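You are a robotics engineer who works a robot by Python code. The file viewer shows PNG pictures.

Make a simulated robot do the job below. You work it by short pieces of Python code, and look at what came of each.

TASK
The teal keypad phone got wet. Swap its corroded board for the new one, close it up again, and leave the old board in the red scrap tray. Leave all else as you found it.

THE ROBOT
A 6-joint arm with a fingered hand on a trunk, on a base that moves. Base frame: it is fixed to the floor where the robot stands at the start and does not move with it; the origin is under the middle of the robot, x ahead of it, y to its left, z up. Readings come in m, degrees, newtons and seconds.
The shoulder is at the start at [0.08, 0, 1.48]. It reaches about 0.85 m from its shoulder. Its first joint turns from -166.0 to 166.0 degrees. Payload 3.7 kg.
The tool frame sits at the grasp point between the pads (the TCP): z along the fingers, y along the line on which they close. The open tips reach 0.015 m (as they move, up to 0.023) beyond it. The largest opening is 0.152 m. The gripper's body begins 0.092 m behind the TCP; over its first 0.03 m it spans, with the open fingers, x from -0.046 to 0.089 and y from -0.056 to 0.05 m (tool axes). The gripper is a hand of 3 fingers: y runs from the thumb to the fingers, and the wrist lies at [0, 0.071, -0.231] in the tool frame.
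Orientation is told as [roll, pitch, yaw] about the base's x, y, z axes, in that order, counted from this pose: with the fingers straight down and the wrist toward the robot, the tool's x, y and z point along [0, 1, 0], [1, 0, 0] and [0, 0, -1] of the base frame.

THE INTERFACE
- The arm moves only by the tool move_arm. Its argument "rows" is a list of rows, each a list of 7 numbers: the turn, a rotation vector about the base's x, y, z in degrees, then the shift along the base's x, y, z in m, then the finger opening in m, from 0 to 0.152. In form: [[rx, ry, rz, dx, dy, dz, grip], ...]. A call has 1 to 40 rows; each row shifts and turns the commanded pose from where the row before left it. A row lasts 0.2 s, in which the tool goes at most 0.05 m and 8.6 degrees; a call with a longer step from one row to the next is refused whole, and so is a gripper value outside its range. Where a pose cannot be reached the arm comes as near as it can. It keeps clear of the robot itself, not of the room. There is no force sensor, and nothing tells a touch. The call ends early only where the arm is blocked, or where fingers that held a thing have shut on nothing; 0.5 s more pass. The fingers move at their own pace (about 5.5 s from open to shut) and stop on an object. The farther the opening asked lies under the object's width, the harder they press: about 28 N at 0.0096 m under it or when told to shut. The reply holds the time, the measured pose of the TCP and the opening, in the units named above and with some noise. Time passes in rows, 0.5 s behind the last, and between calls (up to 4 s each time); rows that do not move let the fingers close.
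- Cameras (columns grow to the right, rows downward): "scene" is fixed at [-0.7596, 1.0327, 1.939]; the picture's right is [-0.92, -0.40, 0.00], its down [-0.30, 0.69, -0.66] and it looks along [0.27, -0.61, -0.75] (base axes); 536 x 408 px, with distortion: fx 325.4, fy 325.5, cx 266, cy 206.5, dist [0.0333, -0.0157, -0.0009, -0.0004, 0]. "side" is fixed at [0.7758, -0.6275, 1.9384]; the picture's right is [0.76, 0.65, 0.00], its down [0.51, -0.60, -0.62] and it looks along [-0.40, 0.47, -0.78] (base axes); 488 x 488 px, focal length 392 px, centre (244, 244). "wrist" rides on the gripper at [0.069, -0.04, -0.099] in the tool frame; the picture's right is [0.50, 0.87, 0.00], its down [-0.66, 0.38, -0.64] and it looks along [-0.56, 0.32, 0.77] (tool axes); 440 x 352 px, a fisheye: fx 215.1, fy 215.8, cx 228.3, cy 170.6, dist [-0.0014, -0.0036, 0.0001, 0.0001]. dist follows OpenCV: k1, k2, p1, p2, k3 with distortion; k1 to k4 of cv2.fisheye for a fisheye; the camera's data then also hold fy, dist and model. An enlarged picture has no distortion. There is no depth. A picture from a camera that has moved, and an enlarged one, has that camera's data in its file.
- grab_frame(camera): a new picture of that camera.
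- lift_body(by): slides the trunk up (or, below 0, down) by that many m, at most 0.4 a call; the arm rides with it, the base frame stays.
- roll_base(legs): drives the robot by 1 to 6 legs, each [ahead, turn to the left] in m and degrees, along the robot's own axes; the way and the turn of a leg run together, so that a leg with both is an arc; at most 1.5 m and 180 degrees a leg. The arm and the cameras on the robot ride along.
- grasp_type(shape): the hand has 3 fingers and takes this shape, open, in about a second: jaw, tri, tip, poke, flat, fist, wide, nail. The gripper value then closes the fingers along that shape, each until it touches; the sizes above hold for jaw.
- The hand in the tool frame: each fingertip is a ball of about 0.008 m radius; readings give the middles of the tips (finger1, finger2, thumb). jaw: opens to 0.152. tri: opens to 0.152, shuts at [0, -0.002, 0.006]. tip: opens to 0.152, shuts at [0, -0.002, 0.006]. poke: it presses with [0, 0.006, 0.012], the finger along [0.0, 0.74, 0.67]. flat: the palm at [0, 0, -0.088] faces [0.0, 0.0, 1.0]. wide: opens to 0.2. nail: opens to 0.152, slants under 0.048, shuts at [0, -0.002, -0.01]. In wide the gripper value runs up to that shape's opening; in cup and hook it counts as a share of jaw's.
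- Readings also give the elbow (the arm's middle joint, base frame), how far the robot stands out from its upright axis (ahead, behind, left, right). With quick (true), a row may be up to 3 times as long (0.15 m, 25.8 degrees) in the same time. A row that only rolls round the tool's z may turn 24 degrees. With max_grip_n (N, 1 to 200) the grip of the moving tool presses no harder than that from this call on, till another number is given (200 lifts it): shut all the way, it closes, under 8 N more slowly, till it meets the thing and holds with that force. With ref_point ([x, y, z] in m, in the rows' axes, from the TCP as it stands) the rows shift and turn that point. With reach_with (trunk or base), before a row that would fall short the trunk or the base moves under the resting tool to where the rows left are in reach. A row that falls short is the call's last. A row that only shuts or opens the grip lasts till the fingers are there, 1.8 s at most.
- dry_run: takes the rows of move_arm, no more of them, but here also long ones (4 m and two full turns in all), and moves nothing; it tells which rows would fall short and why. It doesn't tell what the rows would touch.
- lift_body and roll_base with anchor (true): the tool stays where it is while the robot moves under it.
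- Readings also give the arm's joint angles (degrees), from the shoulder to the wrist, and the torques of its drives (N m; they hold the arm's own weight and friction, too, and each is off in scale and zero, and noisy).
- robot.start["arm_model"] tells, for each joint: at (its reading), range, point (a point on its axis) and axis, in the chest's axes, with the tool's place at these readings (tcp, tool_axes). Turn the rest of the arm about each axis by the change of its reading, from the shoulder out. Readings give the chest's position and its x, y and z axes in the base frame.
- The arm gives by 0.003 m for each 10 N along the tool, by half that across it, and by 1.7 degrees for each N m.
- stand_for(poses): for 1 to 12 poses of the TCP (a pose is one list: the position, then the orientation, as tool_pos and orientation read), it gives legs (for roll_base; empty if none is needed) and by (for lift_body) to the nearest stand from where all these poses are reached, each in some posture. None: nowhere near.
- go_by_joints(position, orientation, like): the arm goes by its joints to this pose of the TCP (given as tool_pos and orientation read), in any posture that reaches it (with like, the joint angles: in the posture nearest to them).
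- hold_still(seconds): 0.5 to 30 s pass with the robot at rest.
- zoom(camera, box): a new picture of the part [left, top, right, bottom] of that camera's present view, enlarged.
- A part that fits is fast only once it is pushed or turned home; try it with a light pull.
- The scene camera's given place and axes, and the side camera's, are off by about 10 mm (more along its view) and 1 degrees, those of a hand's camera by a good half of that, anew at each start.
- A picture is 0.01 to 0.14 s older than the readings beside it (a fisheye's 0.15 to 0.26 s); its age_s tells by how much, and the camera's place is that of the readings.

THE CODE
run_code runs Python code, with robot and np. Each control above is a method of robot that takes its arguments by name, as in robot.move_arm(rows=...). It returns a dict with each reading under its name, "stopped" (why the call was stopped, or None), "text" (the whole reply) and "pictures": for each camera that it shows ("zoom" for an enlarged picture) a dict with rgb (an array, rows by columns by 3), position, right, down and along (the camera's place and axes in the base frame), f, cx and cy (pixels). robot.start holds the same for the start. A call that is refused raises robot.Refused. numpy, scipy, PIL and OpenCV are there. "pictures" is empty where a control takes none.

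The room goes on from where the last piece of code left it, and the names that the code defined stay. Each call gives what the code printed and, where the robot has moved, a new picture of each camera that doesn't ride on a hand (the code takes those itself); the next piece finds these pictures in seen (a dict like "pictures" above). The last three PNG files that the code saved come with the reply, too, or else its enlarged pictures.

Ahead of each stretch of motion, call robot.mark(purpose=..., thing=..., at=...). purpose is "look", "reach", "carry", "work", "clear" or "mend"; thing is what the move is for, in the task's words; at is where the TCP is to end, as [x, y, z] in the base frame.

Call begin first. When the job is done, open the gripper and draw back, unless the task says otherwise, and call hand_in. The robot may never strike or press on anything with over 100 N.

Request:
begin()

```text
The code runs in /workdir/runs/start0.
clock: 0.0
tool_pos: [0.3695, -0.335, 0.9475]
orientation: [-0.1, 0.0, 0.2]
grip_width: 0.152
shape: jaw
fingertips: [[0.0729, 0.0421, 0.0056], [-0.0728, 0.0419, 0.0064], [0.0, -0.0841, 0.0065]]
joint angles: [42.9, 37.0, 0.0, 49.8, -29.0, -115.2, -48.7]
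joint torques: [0.52, 13.89, 0.21, 3.62, -0.34, -0.35, -0.1]
elbow: [0.2496, -0.1607, 1.2294]
trunk travel left (down, up): [-0.84, 0.0]
robot x, y, heading: [-0.0016, 0.0004, -0.0]
stands out: [0.503, 0.268, 0.304, 0.421]
chest position: [0.0016, -0.0005, 1.4807]
chest axes: [[1.0, 0.0, 0.0], [0.0, 1.0, 0.0001], [0.0, -0.0001, 1.0]]
at 0 s; pictures: scene, side
```

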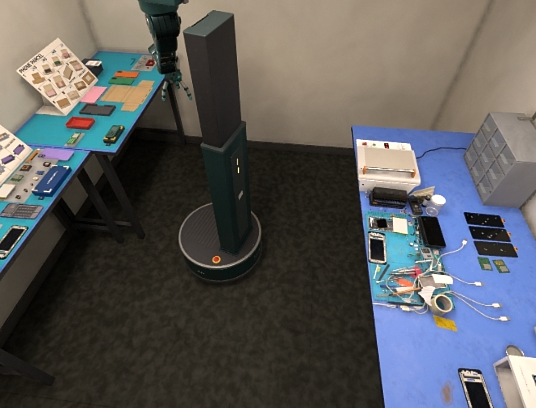

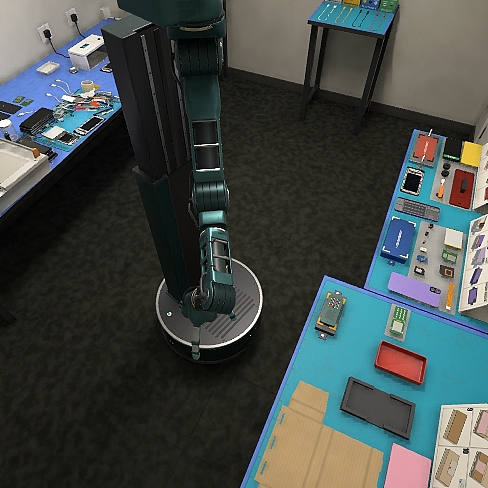

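```python
from PIL import Image
import json
def save(p,name):
    Image.fromarray(np.asarray(p['rgb']).astype(np.uint8)).save(name)
def Z(cam,box,name=None):
    r=robot.zoom(camera=cam,box=box)
    p=r['pictures']['zoom']
    if name: save(p,name)
    return p
print(robot.start.keys())
print(robot.start['arm_model'])
z1=Z('side',[295,275,375,355],'a.png')
z2=Z('side',[360,290,440,370],'b.png')
z3=Z('scene',[10,30,110,130],'c.png')
print({k:v for k,v in z1.items() if k!='rgb'}, z1['rgb'].shape)
```

```text
dict_keys(['stopped', 'text', 'clock', 'tool_pos', 'orientation', 'grip_width', 'shape', 'fingertips', 'joint angles', 'joint torques', 'elbow', 'trunk travel left (down, up)', 'robot x, y, heading', 'stands out', 'chest position', 'chest axes', 'pictures', 'arm_model'])
{'at': [42.9, 37.02, 0.0, 49.78, -28.95, -115.17, -48.75], 'range': [[-164.0, 164.0], [-66.0, 124.0], [0.0, 0.0], [2.0, 147.0], [-164.0, 164.0], [-115.0, 55.0], [-172.0, 172.0]], 'point': [[0.08, 0.0002, 0.0983], [0.08, 0.0002, 0.0001], [0.1251, -0.0418, -0.0817], [0.251, -0.1588, -0.2513], [0.3109, -0.2144, -0.291], [0.441, -0.3353, -0.3008], [0.3961, -0.3355, -0.3545]], 'axis': [[0.0, -0.0001, -1.0], [-0.6807, -0.7326, 0.0001], [0.0, 0.0, 0.0], [-0.6807, -0.7326, 0.0001], [0.7314, -0.6796, -0.0556], [-0.5759, -0.6593, 0.4834], [-0.6416, -0.002, -0.7671]], 'slides': [False, False, False, False, False, False, False], 'tcp': [0.3707, -0.3358, -0.5315], 'tool_axes': [[-0.0012, 1.0, -0.0016], [1.0, 0.0012, 0.0016], [0.0016, -0.0016, -1.0]]}
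{'position': array([ 0.7758, -0.6275,  1.9384]), 'right': array([0.7591, 0.6509, 0.    ]), 'down': array([ 0.5109, -0.5959, -0.6196]), 'along': array([-0.4033,  0.4704, -0.7849]), 'f': 2389.3, 'cx': -311.1, 'cy': -189.1, 'age_s': 0.083} (488, 488, 3)
at 0 s; pictures: a.png, b.png, c.png
```

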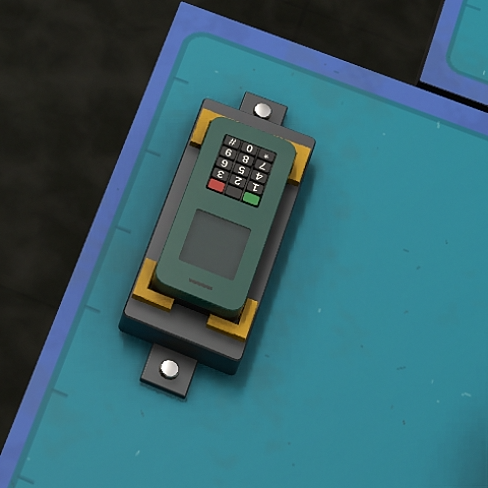

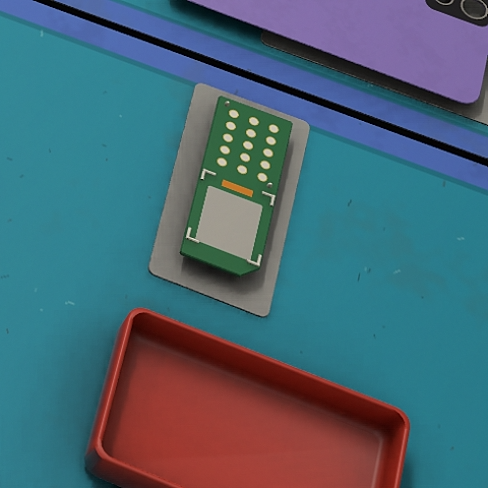

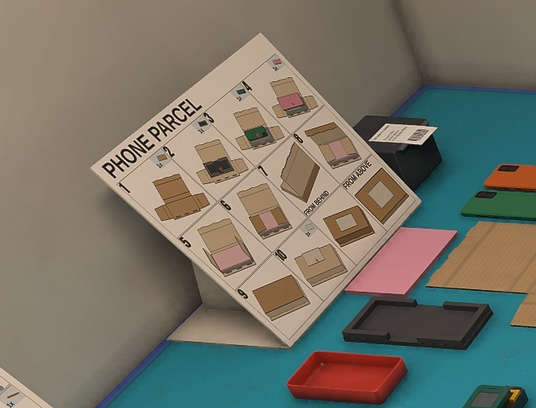

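```python
z4=Z('scene',[90,113,140,153],'a.png')
z5=Z('scene',[50,105,130,165],'b.png')
z6=Z('side',[244,244,488,488],'c.png')
```

```text
at 0 s; pictures: a.png, b.png, c.png
```

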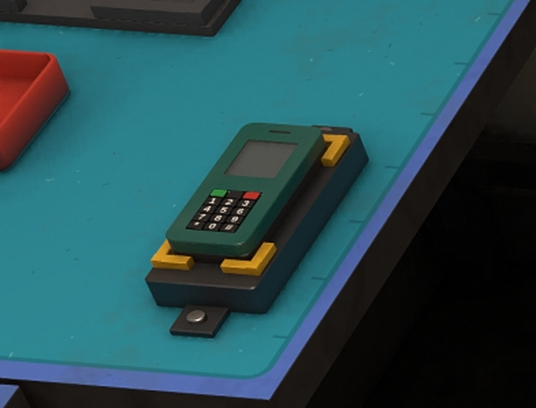

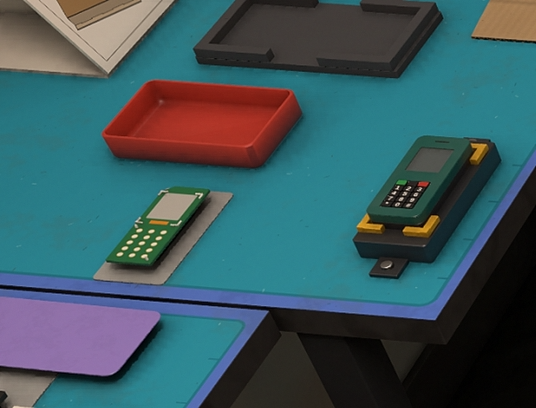

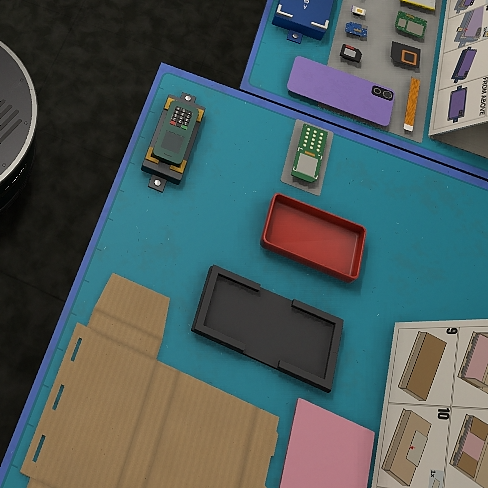

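```python
z7=Z('side',[340,120,488,320],'a.png')
z8=Z('scene',[0,110,110,240],'b.png')
w=robot.grab_frame(camera='wrist')['pictures']['wrist']; save(w,'c.png')
print({k:v for k,v in w.items() if k!='rgb'})
print({k:v for k,v in robot.start['pictures']['scene'].items() if k!='rgb'})
```

```text
{'position': array([ 0.3316, -0.2672,  1.0483]), 'right': array([8.662e-01, 4.996e-01, 5.000e-04]), 'down': array([ 0.3812, -0.6616,  0.6457]), 'along': array([ 0.3228, -0.5591, -0.7636]), 'f': 215.1, 'cx': 228.3, 'cy': 170.6, 'fy': 215.8, 'dist': array([-0.0014, -0.0036,  0.0001,  0.0001]), 'model': 'fisheye', 'age_s': 0.233}
{'position': array([-0.7596,  1.0327,  1.939 ]), 'right': array([-0.9162, -0.4008,  0.    ]), 'down': array([-0.3003,  0.6866, -0.6621]), 'along': array([ 0.2654, -0.6066, -0.7494]), 'f': 325.4, 'cx': 266.0, 'cy': 206.5, 'fy': 325.5, 'dist': array([ 0.0333, -0.0157, -0.0009, -0.0004,  0.    ]), 'model': 'radial', 'age_s': 0.072}
at 0 s; pictures: a.png, b.png, c.png
```

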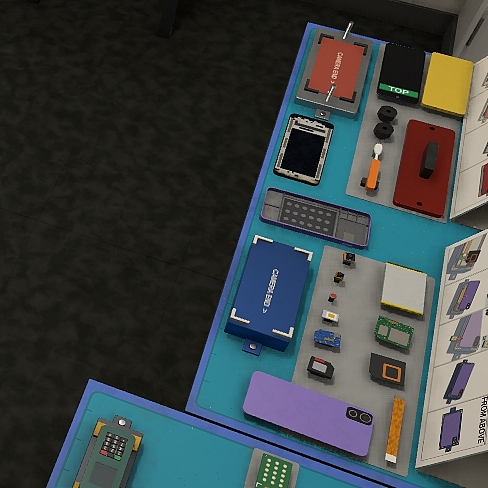

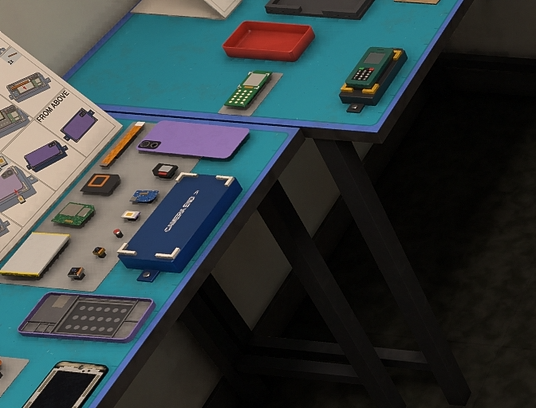

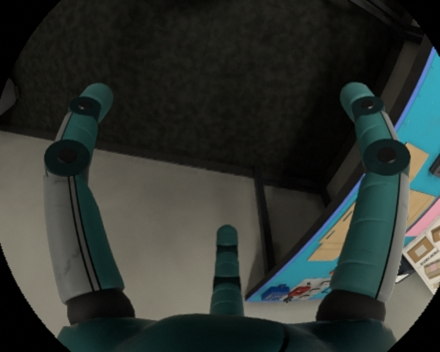

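```python
import cv2
from scipy.spatial.transform import Rotation as Rot
def ray(p,u,v):
    f=p['f'];fy=p.get('fy',f)
    K=np.array([[f,0,p['cx']],[0,fy,p['cy']],[0,0,1.]])
    pt=np.array([[[u,v]]],float)
    m=p.get('model')
    if m=='fisheye': x,y=cv2.fisheye.undistortPoints(pt,K,np.array(p['dist'],float))[0,0]
    elif m=='radial': x,y=cv2.undistortPoints(pt,K,np.array(p['dist'],float))[0,0]
    else: x,y=(u-p['cx'])/f,(v-p['cy'])/fy
    d=x*np.array(p['right'])+y*np.array(p['down'])+np.array(p['along'])
    return np.array(p['position'],float),d/np.linalg.norm(d)
def proj(p,X):
    d=np.array(X,float)-p['position']
    c=np.array([d@p['right'],d@p['down'],d@p['along']])
    f=p['f'];fy=p.get('fy',f)
    K=np.array([[f,0,p['cx']],[0,fy,p['cy']],[0,0,1.]])
    m=p.get('model')
    if m=='fisheye': return cv2.fisheye.projectPoints(c.reshape(1,1,3),np.zeros(3),np.zeros(3),K,np.array(p['dist'],float))[0].ravel()
    if m=='radial': return cv2.projectPoints(c.reshape(1,1,3),np.zeros(3),np.zeros(3),K,np.array(p['dist'],float))[0].ravel()
    return np.array([p['cx']+f*c[0]/c[2],p['cy']+fy*c[1]/c[2]])
def onz(p,u,v,z):
    o,d=ray(p,u,v); return o+d*(z-o[2])/d[2]
def tri(obs):
    A=np.zeros((3,3));b=np.zeros(3);R=[]
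    for p,u,v in obs:
        o,d=ray(p,u,v);M=np.eye(3)-np.outer(d,d);A+=M;b+=M@o;R.append((o,M))
    X=np.linalg.solve(A,b)
    return X,[float(np.linalg.norm(M@(X-o))) for o,M in R]
def up(p,name,k=2,crop=None):
    im=Image.fromarray(np.asarray(p['rgb']).astype(np.uint8))
    if crop: im=im.crop(crop)
    im.resize((int(im.width*k),int(im.height*k)),Image.LANCZOS).save(name)
np.set_printoptions(precision=4,suppress=True)
s1=Z('side',[303,285,361,343]); up(s1,'a.png')
s2=Z('side',[376,299,422,345]); up(s2,'b.png')
c2=Z('scene',[59,127,91,151]); up(c2,'c.png')
print(tri([(z1,262,110),(z4,197,317)]))
print(tri([(z1,181,2),(z4,271,400)]))
print(tri([(z1,251,198),(z4,217,193)]))
print(tri([(z1,216,186),(z4,252,196)]))
```

```text
(array([0.578 , 0.0757, 0.8433]), [0.0028793129859094563, 0.0028793129859095963])
(array([0.5049, 0.1091, 0.8367]), [0.0017871810291290229, 0.0017871810291289034])
(array([0.6072, 0.0112, 0.8707]), [0.0038721988674979436, 0.003872198867497952])
(array([0.5896, 0.0055, 0.8701]), [0.0033624036775630342, 0.0033624036775630347])
at 0 s; pictures: a.png, b.png, c.png
```

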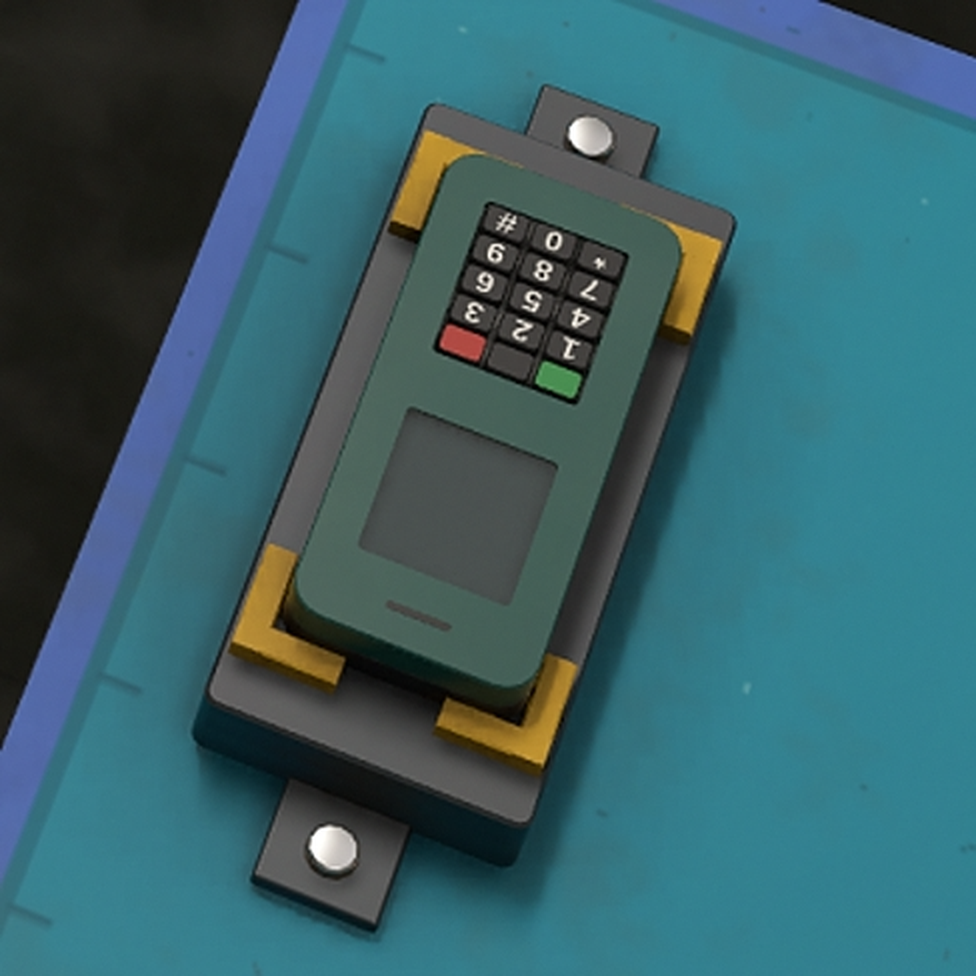

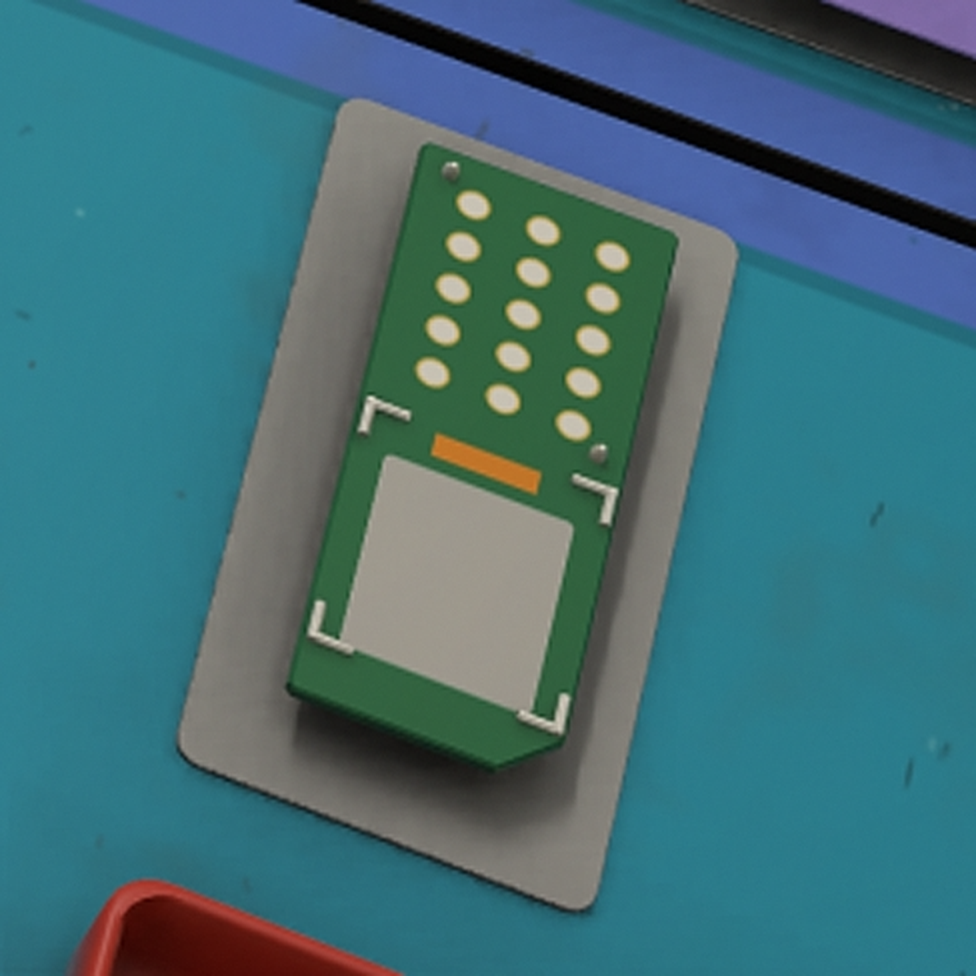

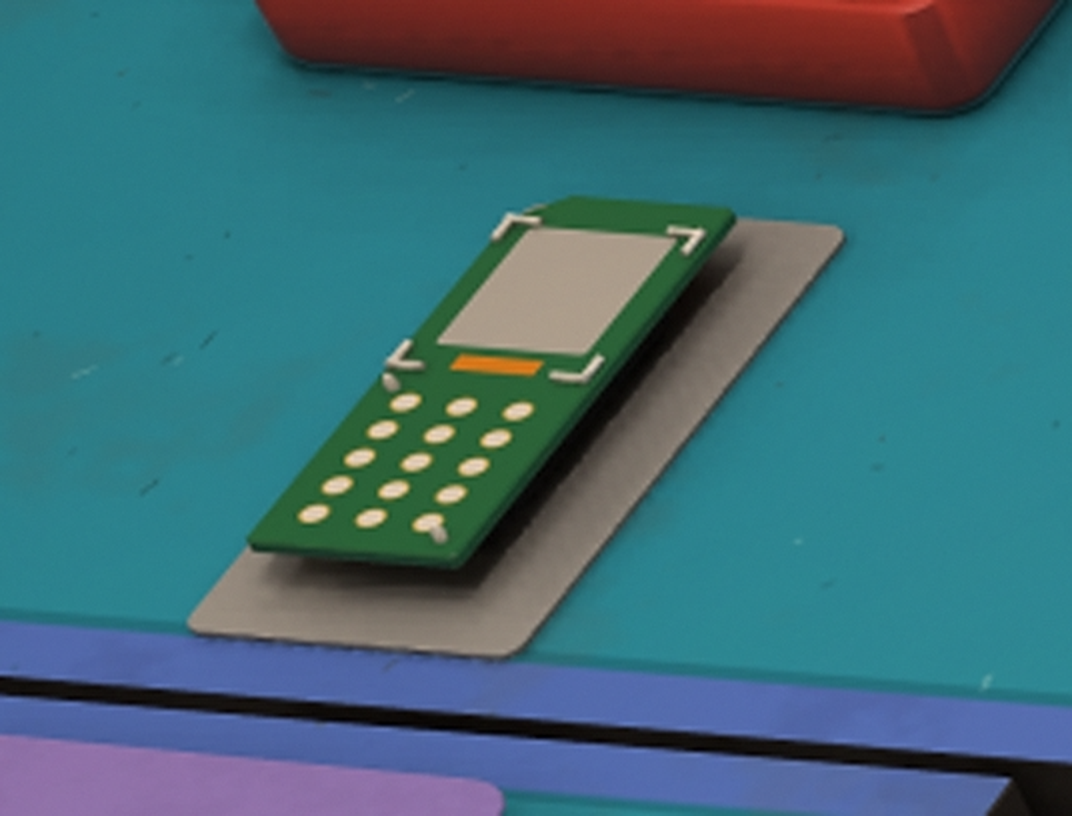

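```python
def ZA(cam,box,n=4):
    ps=[Z(cam,box) for i in range(n)]
    p=dict(ps[0]); p['rgb']=np.mean([q['rgb'].astype(float) for q in ps],0); return p
c1=ZA('scene',[95,120,133,149]); up(c1,'a.png')
print({k:v for k,v in c1.items() if k!='rgb'},c1['rgb'].shape)
print({k:v for k,v in s1.items() if k!='rgb'})
def h(u,k=2): return (u+0.5)/k-0.5
def T(a,ua,b,ub): 
    X,e=tri([(a,h(ua[0]),h(ua[1])),(b,h(ub[0]),h(ub[1]))]); return X,round(e[0],4)
for n,a,b in [('dome#',(473,205),(428,523)),('dome*',(611,256),(314,514)),('domeR',(432,373),(518,411)),('domeG',(573,426),(405,402)),('sh1',(386,455),(583,355)),('sh2',(574,523),(437,343)),('pad',(345,95),(520,660)),('pad2',(742,238),(185,630)),('pad3',(175,760),(850,228)),('b1',(423,142),(461,558)),('b2',(680,235),(248,541)),('b3',(287,685),(737,210)),('b4',(497,765),(572,197))]:
    print(n,T(s2,a,c2,b))
g=np.clip((c1['rgb']/255)**0.55*255,0,255); up({'rgb':g},'b.png')
```

```text
{'position': array([-0.7596,  1.0327,  1.939 ]), 'right': array([-0.9162, -0.4008,  0.    ]), 'down': array([-0.3003,  0.6866, -0.6621]), 'along': array([ 0.2654, -0.6066, -0.7494]), 'f': 4607.9, 'cx': 2401.5, 'cy': 1213.7, 'age_s': 0.072} (408, 536, 3)
{'position': array([ 0.7758, -0.6275,  1.9384]), 'right': array([0.7591, 0.6509, 0.    ]), 'down': array([ 0.5109, -0.5959, -0.6196]), 'along': array([-0.4033,  0.4704, -0.7849]), 'f': 3295.6, 'cx': -496.4, 'cy': -345.0, 'age_s': 0.083}
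dome# (array([0.7538, 0.1484, 0.8482]), 0.004)
dome* (array([0.7733, 0.1541, 0.8481]), 0.0041)
domeR (array([0.7623, 0.1191, 0.8486]), 0.0042)
domeG (array([0.7819, 0.1248, 0.8484]), 0.0043)
sh1 (array([0.7636, 0.1027, 0.8487]), 0.0044)
sh2 (array([0.7891, 0.1103, 0.8487]), 0.0043)
pad (array([0.7296, 0.1607, 0.8361]), 0.0031)
pad2 (array([0.7863, 0.1775, 0.8364]), 0.0036)
pad3 (array([0.7633, 0.0465, 0.8378]), 0.0046)
b1 (array([0.7429, 0.1531, 0.8478]), 0.0035)
b2 (array([0.7791, 0.1639, 0.8476]), 0.0037)
b3 (array([0.7699, 0.0604, 0.8489]), 0.0044)
b4 (array([0.7985, 0.069 , 0.8488]), 0.0048)
at 0 s; pictures: a.png, b.png
```

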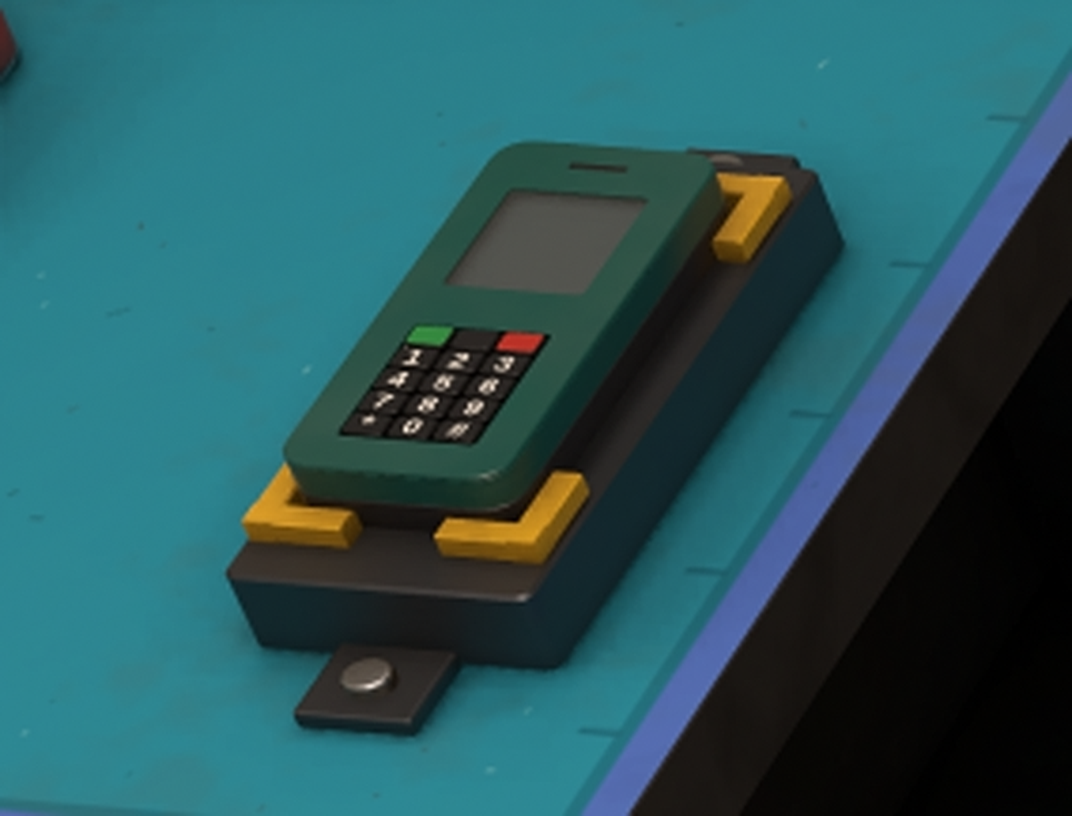

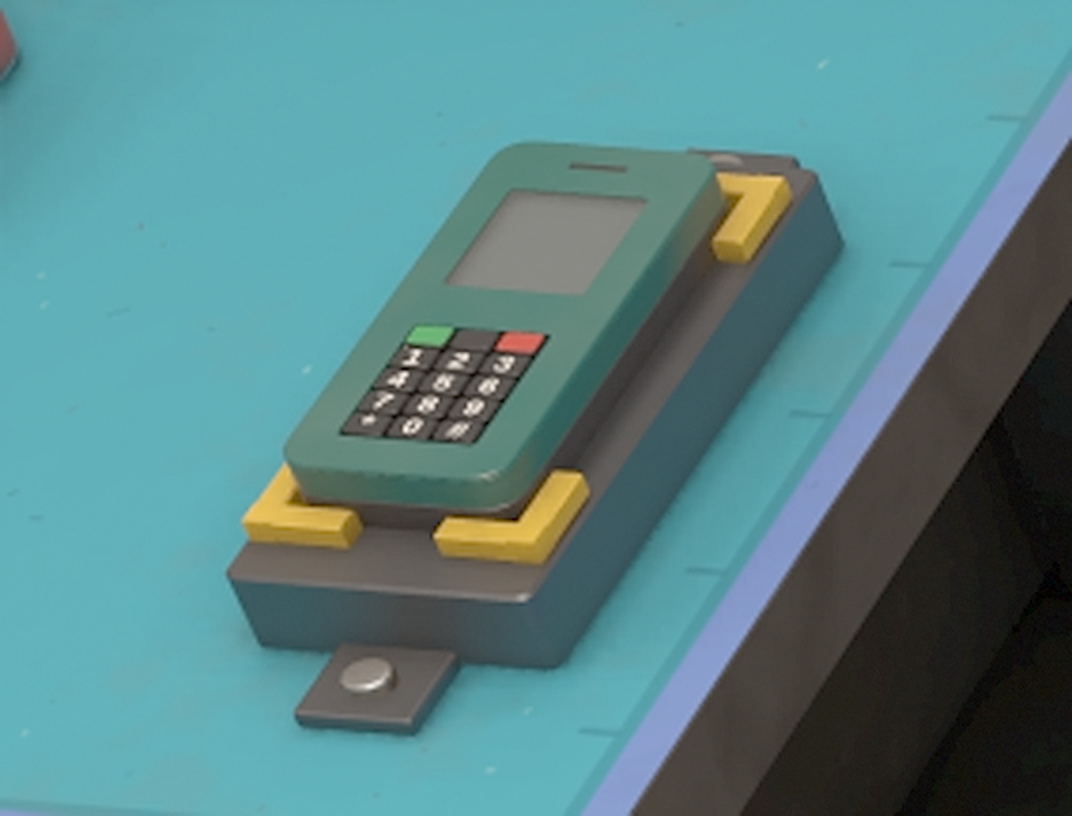

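```python
for n,a,b in [('k#',(487,201),(477,446)),('k*',(629,253),(339,434)),('kG',(578,405),(414,324)),('kR',(433,350),(551,335)),('w1',(410,407),(585,294)),('w2',(559,463),(444,285)),('w3',(510,606),(510,190)),('w4',(358,547),(650,198)),
 ('y1',(423,130),(540,540)),('y2',(724,240),(242,519)),('y4',(230,642),(784,177)),('j1',(428,101),(528,600)),('j2',(739,214),(225,574)),('j4',(205,697),(818,171)),('j4b',(192,742),(845,243)),('scr',(589,135),(366,674)),('sp',(418,616),(598,167))]:
    print(n,T(s1,a,c1,b))
def Rtool(o):
    R0=np.array([[0,1,0],[1,0,0],[0,0,-1.]]).T
    return Rot.from_euler('xyz',o,degrees=True).as_matrix()@R0
st=robot.start
tips=[np.array(st['tool_pos'])+Rtool(st['orientation'])@np.array(t) for t in st['fingertips']]
for t in tips: print(t,proj(st['pictures']['side'],t),proj(st['pictures']['scene'],t))
h1=ZA('side',[175,285,255,365]);up(h1,'a.png')
h2=ZA('scene',[130,45,220,113]);up(h2,'b.png')
```

```text
k# (array([0.5761, 0.0344, 0.8698]), 0.003)
k* (array([0.6023, 0.0421, 0.87  ]), 0.0032)
kG (array([0.6126, 0.0088, 0.8704]), 0.0036)
kR (array([0.5861, 0.001 , 0.8704]), 0.0034)
w1 (array([ 0.5893, -0.012 ,  0.8705]), 0.0031)
w2 (array([ 0.6163, -0.0036,  0.8703]), 0.0034)
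w3 (array([ 0.6254, -0.0336,  0.8705]), 0.0038)
w4 (array([ 0.5981, -0.042 ,  0.871 ]), 0.0035)
y1 (array([0.5565, 0.0448, 0.8609]), 0.0026)
y2 (array([0.6128, 0.062 , 0.8606]), 0.0031)
y4 (array([ 0.5899, -0.0677,  0.8619]), 0.0038)
j1 (array([0.5527, 0.0548, 0.855 ]), 0.003)
j2 (array([0.6109, 0.072 , 0.8551]), 0.0029)
j4 (array([ 0.5916, -0.0772,  0.8568]), 0.0036)
j4b (array([ 0.5919, -0.0774,  0.8395]), 0.0037)
scr (array([0.5783, 0.0756, 0.8442]), 0.0032)
sp (array([ 0.6141, -0.0463,  0.871 ]), 0.0038)
[ 0.4113 -0.262   0.9418] [230.2235 319.9389] [167.558  103.3106]
[ 0.4117 -0.4077  0.9412] [193.4398 358.067 ] [181.9316  91.1329]
[ 0.2854 -0.3353  0.941 ] [180.2144 311.7277] [193.8259 101.9643]
at 0 s; pictures: a.png, b.png
```

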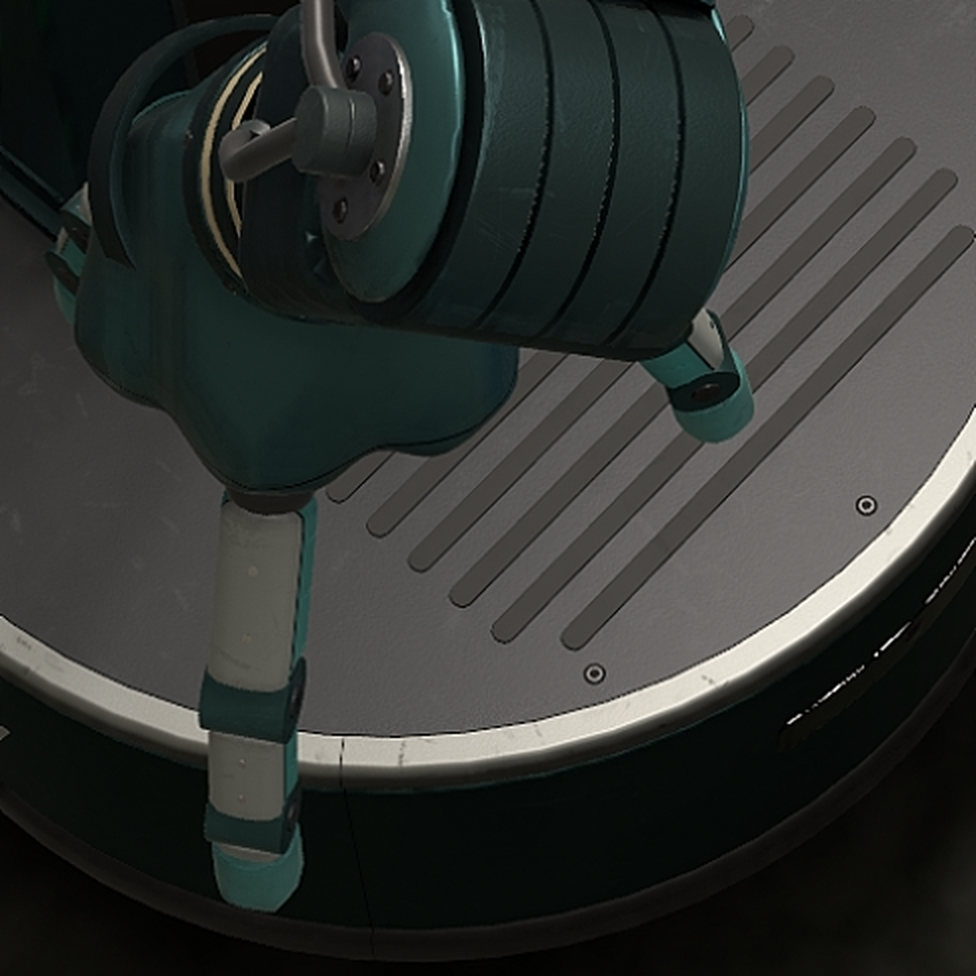

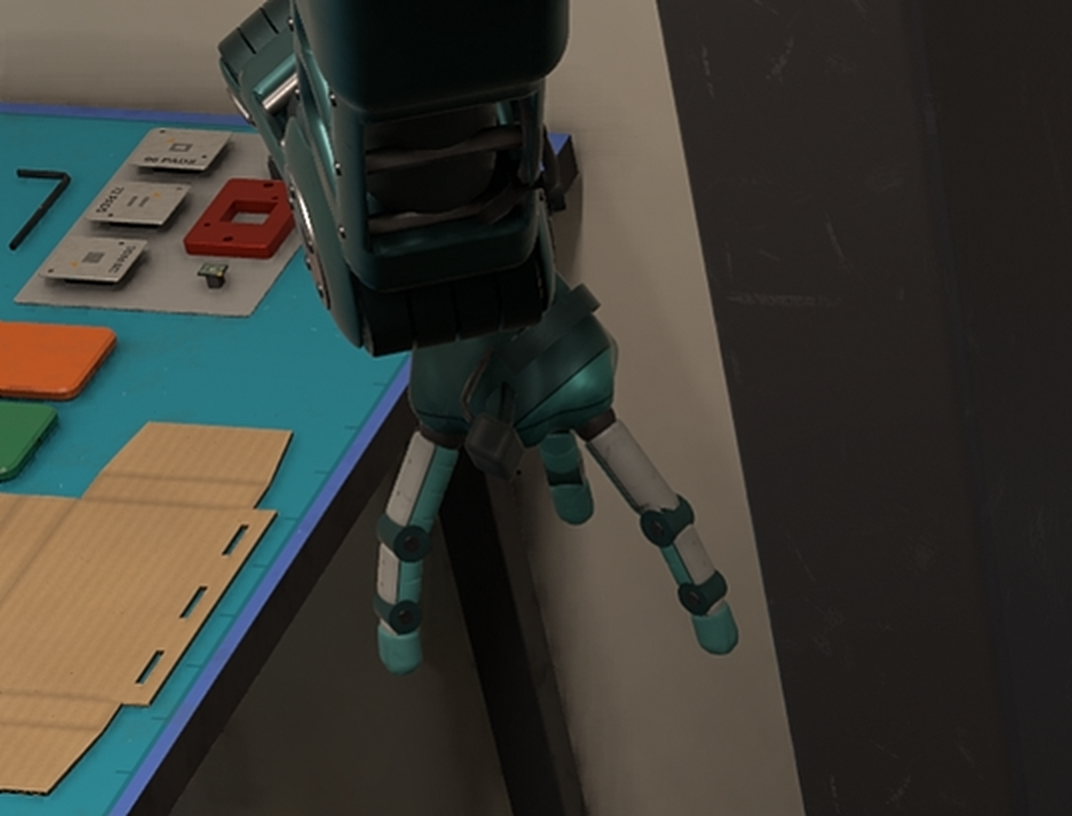

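```python
for n,uv,z in [('tray1',(276,193),0.86),('tray2',(367,227),0.86),('tray3',(358,281),0.86),('tray4',(261,243),0.86),('dk1',(214,265),0.85),('dk2',(344,318),0.85),('dk4',(191,329),0.85),('card',(113,274),0.838),('card2',(170,297),0.838),('edge',(0,450),0.838),('tab2',(241,88),0.838),('sheet',(395,322),1.0)]:
    print(n,onz(z6,*uv,z))
AM=robot.start['arm_model']
def fk(q):
    R=np.eye(3);t=np.zeros(3);pts=[]
    for i in range(7):
        a=np.array(AM['axis'][i]);p=np.array(AM['point'][i])
        pts.append(R@p+t)
        if np.linalg.norm(a)<.5: continue
        Ri=Rot.from_rotvec(a/np.linalg.norm(a)*np.radians(q[i]-AM['at'][i])).as_matrix()
        t=t+R@(p-Ri@p);R=R@Ri
    return R@np.array(AM['tcp'])+t,R@np.array(AM['tool_axes']).T,pts
for yaw in [16.5,106.5,-73.5,-163.5]:
    poses=[[x,y,z,0,0,yaw] for x,y in [(0.61,0),(0.785,0.115),(0.82,-0.01),(0.64,-0.15)] for z in (0.845,0.95)]
    r=robot.stand_for(poses=poses); print(yaw,r['text'])
```

```text
tray1 [0.7643 0.0085 0.86  ]
tray2 [0.888  0.0464 0.86  ]
tray3 [ 0.9116 -0.0342  0.86  ]
tray4 [ 0.7847 -0.073   0.86  ]
dk1 [ 0.7505 -0.1387  0.85  ]
dk2 [ 0.9201 -0.0874  0.85  ]
dk4 [ 0.772 -0.233  0.85 ]
card [ 0.6493 -0.2365  0.838 ]
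card2 [ 0.7274 -0.2113  0.838 ]
edge [ 0.6699 -0.5039  0.838 ]
tab2 [0.6311 0.1499 0.838 ]
sheet [ 0.9468 -0.1277  1.    ]
16.5 legs: None
by: None
106.5 legs: [[0.0, 14.0], [0.3092, 0.0], [0.0, -14.0]]
by: -0.1
-73.5 legs: [[0.0, -23.2], [0.5712, 0.0], [0.0, 38.2]]
by: 0.0
-163.5 legs: [[0.0, 14.0], [0.3092, 0.0], [0.0, -14.0]]
by: -0.1
at 0 s; pictures: scene, side
```

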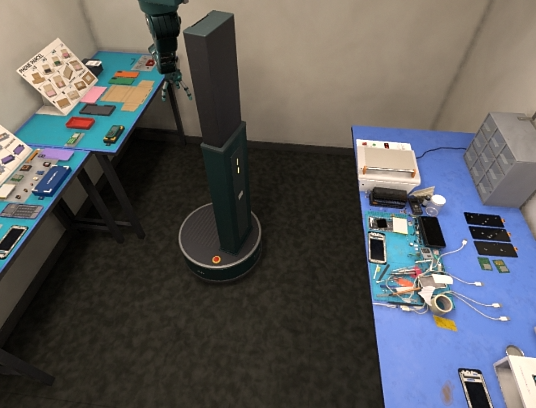

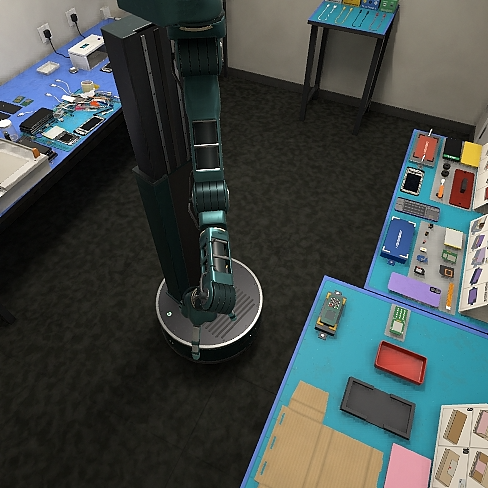

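```python
from scipy.optimize import least_squares
LO=np.array([r[0] for r in AM['range']]);HI=np.array([r[1] for r in AM['range']])
idx=[0,1,3,4,5,6]
def ik(pos,ori,chest,head,q0,lim=True):
    Rc=Rot.from_euler('z',head,degrees=True).as_matrix()
    P=Rc.T@(np.array(pos)-chest);R=Rc.T@Rtool(ori)
    def f(x):
        q=np.zeros(7);q[idx]=x
        p,r,_=fk(q)
        return np.r_[(p-P)*1000,Rot.from_matrix(r@R.T).as_rotvec()*200]
    x0=np.clip(np.array(q0,float)[idx],LO[idx]+.01,HI[idx]-.01)
    s=least_squares(f,x0,bounds=(LO[idx],HI[idx]) if lim else (-np.inf,np.inf))
    q=np.zeros(7);q[idx]=s.x
    return q,np.linalg.norm(s.fun)
rng=np.random.default_rng(0)
def allik(pos,ori,chest,head,n=14):
    out=[]
    for i in range(n):
        q,e=ik(pos,ori,chest,head,LO+(HI-LO)*rng.random(7))
        if e<.5 and not any(np.abs(q-o).max()<2 for o in out): out.append(q)
    return out
for chest in ([0.22,0,1.38],[0.22,0,1.28],[0.15,0,1.33]):
  for yaw in (106.5,196.5):
    for P in [(0.61,0,0.86),(0.785,0.115,0.85),(0.84,-0.01,0.85),(0.64,-0.15,0.84)]:
        print(chest,yaw,P,[np.round(q).astype(int).tolist() for q in allik(P,[0,0,yaw],np.array(chest),0,8)])
```

```text
[0.22, 0, 1.38] 106.5 (0.61, 0, 0.86) [[-13, 1, 0, 108, -41, -102, -105]]
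[0.22, 0, 1.38] 106.5 (0.785, 0.115, 0.85) [[-21, 39, 0, 47, -40, -90, -83]]
[0.22, 0, 1.38] 106.5 (0.84, -0.01, 0.85) [[-6, 48, 0, 27, -42, -73, -88]]
[0.22, 0, 1.38] 106.5 (0.64, -0.15, 0.84) [[14, 6, 0, 98, -34, -82, -123]]
[0.22, 0, 1.38] 196.5 (0.61, 0, 0.86) [[5, -8, 0, 118, 14, -72, 159]]
[0.22, 0, 1.38] 196.5 (0.785, 0.115, 0.85) []
[0.22, 0, 1.38] 196.5 (0.84, -0.01, 0.85) [[4, 32, 0, 59, -164, 54, -25], [4, 32, 0, 59, 16, -54, 155]]
[0.22, 0, 1.38] 196.5 (0.64, -0.15, 0.84) [[32, 4, 0, 100, 30, -77, 132]]
[0.22, 0, 1.28] 106.5 (0.61, 0, 0.86) []
[0.22, 0, 1.28] 106.5 (0.785, 0.115, 0.85) [[-21, 38, 0, 69, -42, -107, -98]]
[0.22, 0, 1.28] 106.5 (0.84, -0.01, 0.85) [[-6, 43, 0, 59, -39, -93, -106]]
[0.22, 0, 1.28] 106.5 (0.64, -0.15, 0.84) [[14, 10, 0, 114, -34, -99, -134]]
[0.22, 0, 1.28] 196.5 (0.61, 0, 0.86) [[5, -1, 0, 134, 14, -95, 165]]
[0.22, 0, 1.28] 196.5 (0.785, 0.115, 0.85) []
[0.22, 0, 1.28] 196.5 (0.84, -0.01, 0.85) [[4, 33, 0, 79, 13, -74, 161]]
[0.22, 0, 1.28] 196.5 (0.64, -0.15, 0.84) [[32, 9, 0, 116, 29, -95, 142]]
[0.15, 0, 1.33] 106.5 (0.61, 0, 0.86) [[-11, 14, 0, 102, -42, -106, -112]]
[0.15, 0, 1.33] 106.5 (0.785, 0.115, 0.85) []
[0.15, 0, 1.33] 106.5 (0.84, -0.01, 0.85) []
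[0.15, 0, 1.33] 106.5 (0.64, -0.15, 0.84) [[12, 18, 0, 91, -34, -88, -124]]
[0.15, 0, 1.33] 196.5 (0.61, 0, 0.86) [[4, 5, 0, 114, 13, -81, 162]]
[0.15, 0, 1.33] 196.5 (0.785, 0.115, 0.85) []
[0.15, 0, 1.33] 196.5 (0.84, -0.01, 0.85) [[3, 51, 0, 34, 17, -48, 153], [3, 51, 0, 34, -163, 48, -27]]
[0.15, 0, 1.33] 196.5 (0.64, -0.15, 0.84) [[26, 16, 0, 95, 26, -80, 140]]
at 0 s; pictures: none, as the robot has not moved
```

```python
PS=[((0.61,0,0.86),196.5),((0.61,0,0.96),196.5),((0.605,-0.02,0.86),106.5),((0.595,0.03,0.92),106.5),((0.785,0.115,0.85),196.5),((0.77,0.14,0.85),106.5),((0.84,-0.02,0.845),106.5),((0.70,0.04,0.845),196.5)]
for sx,sy in [(0.30,-0.14),(0.34,-0.14),(0.34,-0.18),(0.38,-0.14)]:
  for cz in (1.38,1.42,1.48):
    o=[]
    for P,yw in PS:
        q,e=ik(P,[0,0,yw],np.array([sx-0.08,sy,cz]),0,[-30,15,0,85,-25,-85,-130])
        m=np.minimum(q-LO,HI-q)[idx]
        o.append('X' if e>.5 else f'{m.min():.0f}(j{idx[m.argmin()]+1})')
    print(sx,sy,cz,o)
f1=ZA('wrist',[190,210,265,270]);up(f1,'a.png')
f2=ZA('scene',[158,92,198,108]);up(f2,'b.png')
f3=ZA('scene',[60,120,280,290]);up({'rgb':np.clip((f3['rgb']/255)**0.55*255,0,255)},'c.png')
```

```text
0.3 -0.14 1.38 ['2(j7)', 'X', '1(j6)', 'X', '9(j7)', 'X', 'X', '2(j7)']
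0.3 -0.14 1.42 ['3(j7)', '0(j7)', '8(j6)', 'X', '12(j7)', 'X', 'X', '3(j7)']
0.3 -0.14 1.48 ['5(j7)', '2(j7)', '18(j6)', '4(j6)', 'X', 'X', 'X', '6(j7)']
0.34 -0.14 1.38 ['6(j7)', '2(j7)', 'X', 'X', '10(j7)', 'X', '31(j4)', '5(j7)']
0.34 -0.14 1.42 ['8(j7)', '4(j7)', '4(j6)', 'X', '13(j7)', 'X', 'X', '7(j7)']
0.34 -0.14 1.48 ['11(j7)', '6(j7)', '14(j6)', 'X', '21(j7)', 'X', 'X', '10(j7)']
0.34 -0.18 1.38 ['14(j7)', '8(j7)', 'X', 'X', '16(j7)', 'X', 'X', '11(j7)']
0.34 -0.18 1.42 ['16(j7)', '10(j7)', '1(j6)', 'X', '20(j7)', 'X', 'X', '13(j7)']
0.34 -0.18 1.48 ['21(j7)', '14(j7)', '12(j6)', 'X', 'X', 'X', 'X', '18(j7)']
0.38 -0.14 1.38 ['12(j7)', '6(j4)', 'X', 'X', '13(j7)', '14(j6)', '21(j6)', '9(j7)']
0.38 -0.14 1.42 ['14(j7)', '9(j7)', '0(j6)', 'X', '15(j7)', 'X', '30(j6)', '11(j7)']
0.38 -0.14 1.48 ['19(j7)', '12(j7)', '11(j6)', 'X', '21(j7)', 'X', 'X', '14(j7)']
at 0 s; pictures: a.png, b.png, c.png
```

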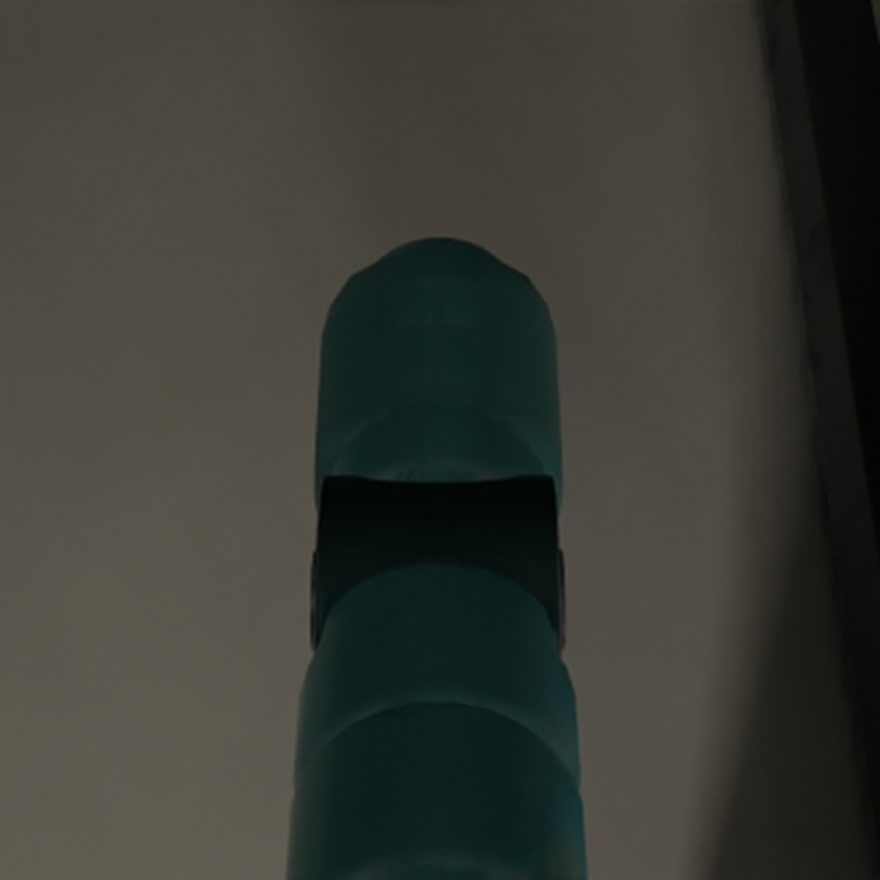

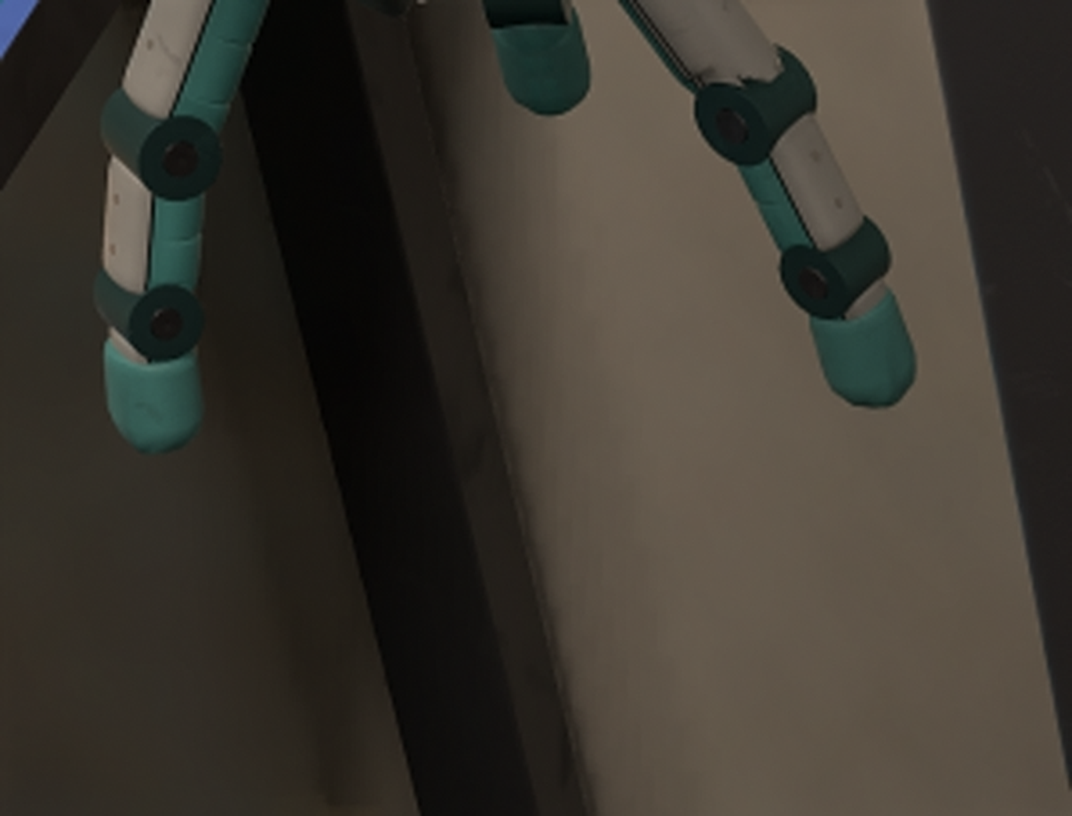

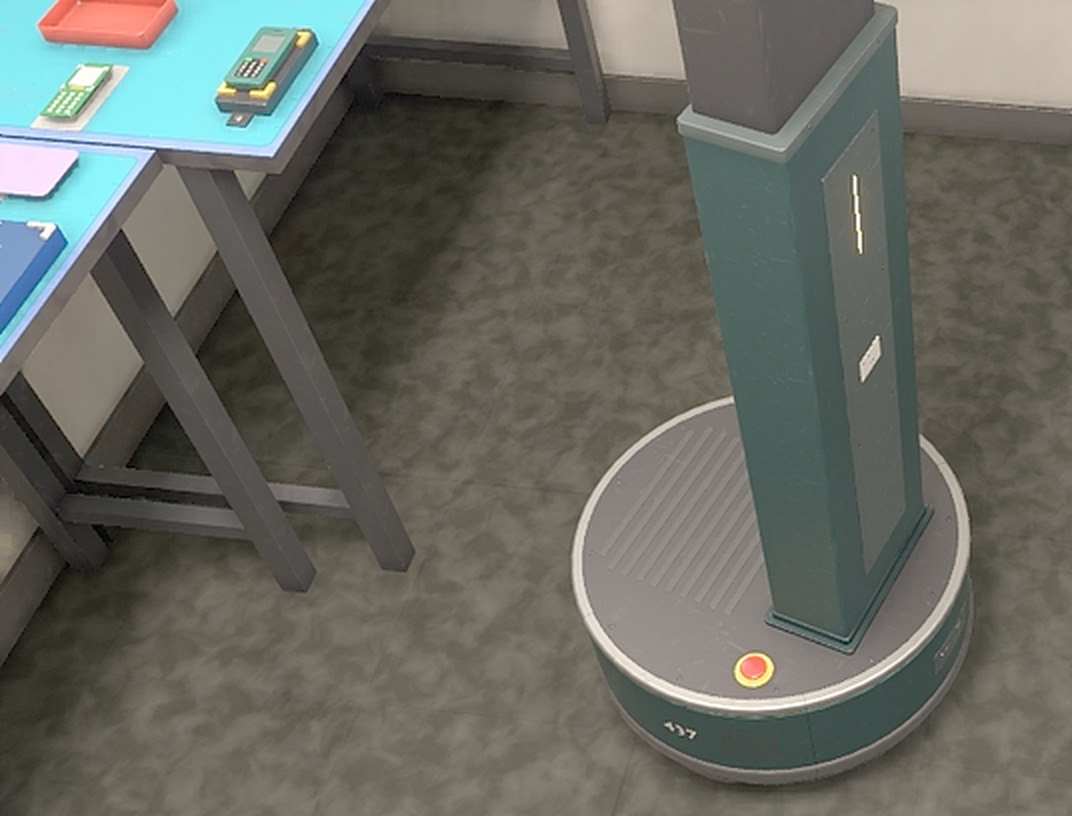

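```python
print('leg',onz(f3,h(405),h(570),0),onz(f3,h(383),h(570),0),onz(f3,h(415),h(553),0),onz(f3,h(600),h(122),0),'base',onz(f3,h(790),h(783),0.02))
PS=[((0.595,0,0.865),196.5),((0.595,0,0.93),196.5),((0.605,-0.02,0.90),106.5),((0.595,0.025,0.895),106.5),((0.765,0.11,0.85),196.5),((0.768,0.135,0.853),106.5),((0.838,-0.005,0.85),106.5),((0.69,0.04,0.845),196.5)]
for sx,sy in [(0.40,-0.10),(0.42,-0.13),(0.44,-0.10),(0.45,-0.15),(0.38,-0.08),(0.48,-0.17)]:
  for cz in (1.44,1.46,1.48):
    o=[]
    for P,yw in PS:
        q,e=ik(P,[0,0,yw],np.array([sx-0.08,sy,cz]),0,[-30,15,0,85,-25,-85,-130])
        m=np.minimum(q-LO,HI-q)[idx]
        o.append('X' if e>.5 else f'{m.min():.0f}(j{idx[m.argmin()]+1})')
    print(sx,sy,cz,o)
```

```text
leg [0.6197 0.1078 0.    ] [0.6503 0.1212 0.    ] [0.6257 0.0755 0.    ] [ 0.9496 -0.9348  0.    ] base [-0.0941  0.1974  0.02  ]
0.4 -0.1 1.44 ['11(j7)', '8(j7)', 'X', 'X', '12(j7)', '19(j6)', '29(j6)', '7(j7)']
0.4 -0.1 1.46 ['12(j7)', '9(j7)', '3(j6)', 'X', '14(j7)', '25(j6)', '34(j6)', '8(j7)']
0.4 -0.1 1.48 ['14(j7)', '10(j7)', '6(j6)', '1(j6)', '15(j7)', 'X', '28(j4)', '9(j7)']
0.42 -0.13 1.44 ['27(j7)', '15(j4)', 'X', 'X', '19(j7)', '18(j6)', '25(j6)', '16(j7)']
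0.42 -0.13 1.46 ['28(j7)', '19(j4)', 'X', 'X', '21(j7)', '24(j6)', '30(j6)', '18(j7)']
0.42 -0.13 1.48 ['31(j7)', '24(j4)', '1(j6)', 'X', '23(j7)', 'X', '34(j4)', '20(j7)']
0.44 -0.1 1.44 ['24(j7)', '12(j4)', 'X', 'X', '16(j7)', '12(j6)', '24(j6)', '13(j7)']
0.44 -0.1 1.46 ['26(j7)', '16(j4)', 'X', 'X', '18(j7)', '17(j6)', '27(j6)', '14(j7)']
0.44 -0.1 1.48 ['28(j7)', '20(j4)', '3(j6)', 'X', '20(j7)', '22(j6)', '32(j6)', '16(j7)']
0.45 -0.15 1.44 ['29(j4)', '15(j4)', 'X', 'X', '26(j7)', '14(j6)', '21(j6)', '26(j7)']
0.45 -0.15 1.46 ['33(j4)', '19(j4)', 'X', 'X', '28(j7)', '20(j6)', '25(j6)', '28(j7)']
0.45 -0.15 1.48 ['38(j4)', '23(j4)', 'X', 'X', '30(j7)', 'X', '30(j6)', '30(j7)']
0.38 -0.08 1.44 ['X', 'X', '4(j6)', 'X', '7(j7)', '21(j6)', '33(j6)', 'X']
0.38 -0.08 1.46 ['X', 'X', '7(j6)', '2(j6)', '8(j7)', '27(j6)', '33(j4)', '0(j7)']
0.38 -0.08 1.48 ['0(j7)', 'X', '10(j6)', '5(j6)', '9(j7)', 'X', 'X', '0(j7)']
0.48 -0.17 1.44 ['29(j4)', '16(j4)', 'X', 'X', '32(j7)', '11(j6)', '16(j6)', '35(j7)']
0.48 -0.17 1.46 ['34(j4)', '20(j4)', 'X', 'X', '34(j7)', '17(j6)', '20(j6)', '37(j7)']
0.48 -0.17 1.48 ['39(j4)', '24(j4)', 'X', 'X', '37(j7)', '17(j4)', '25(j6)', '39(j7)']
at 0 s; pictures: none, as the robot has not moved
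```

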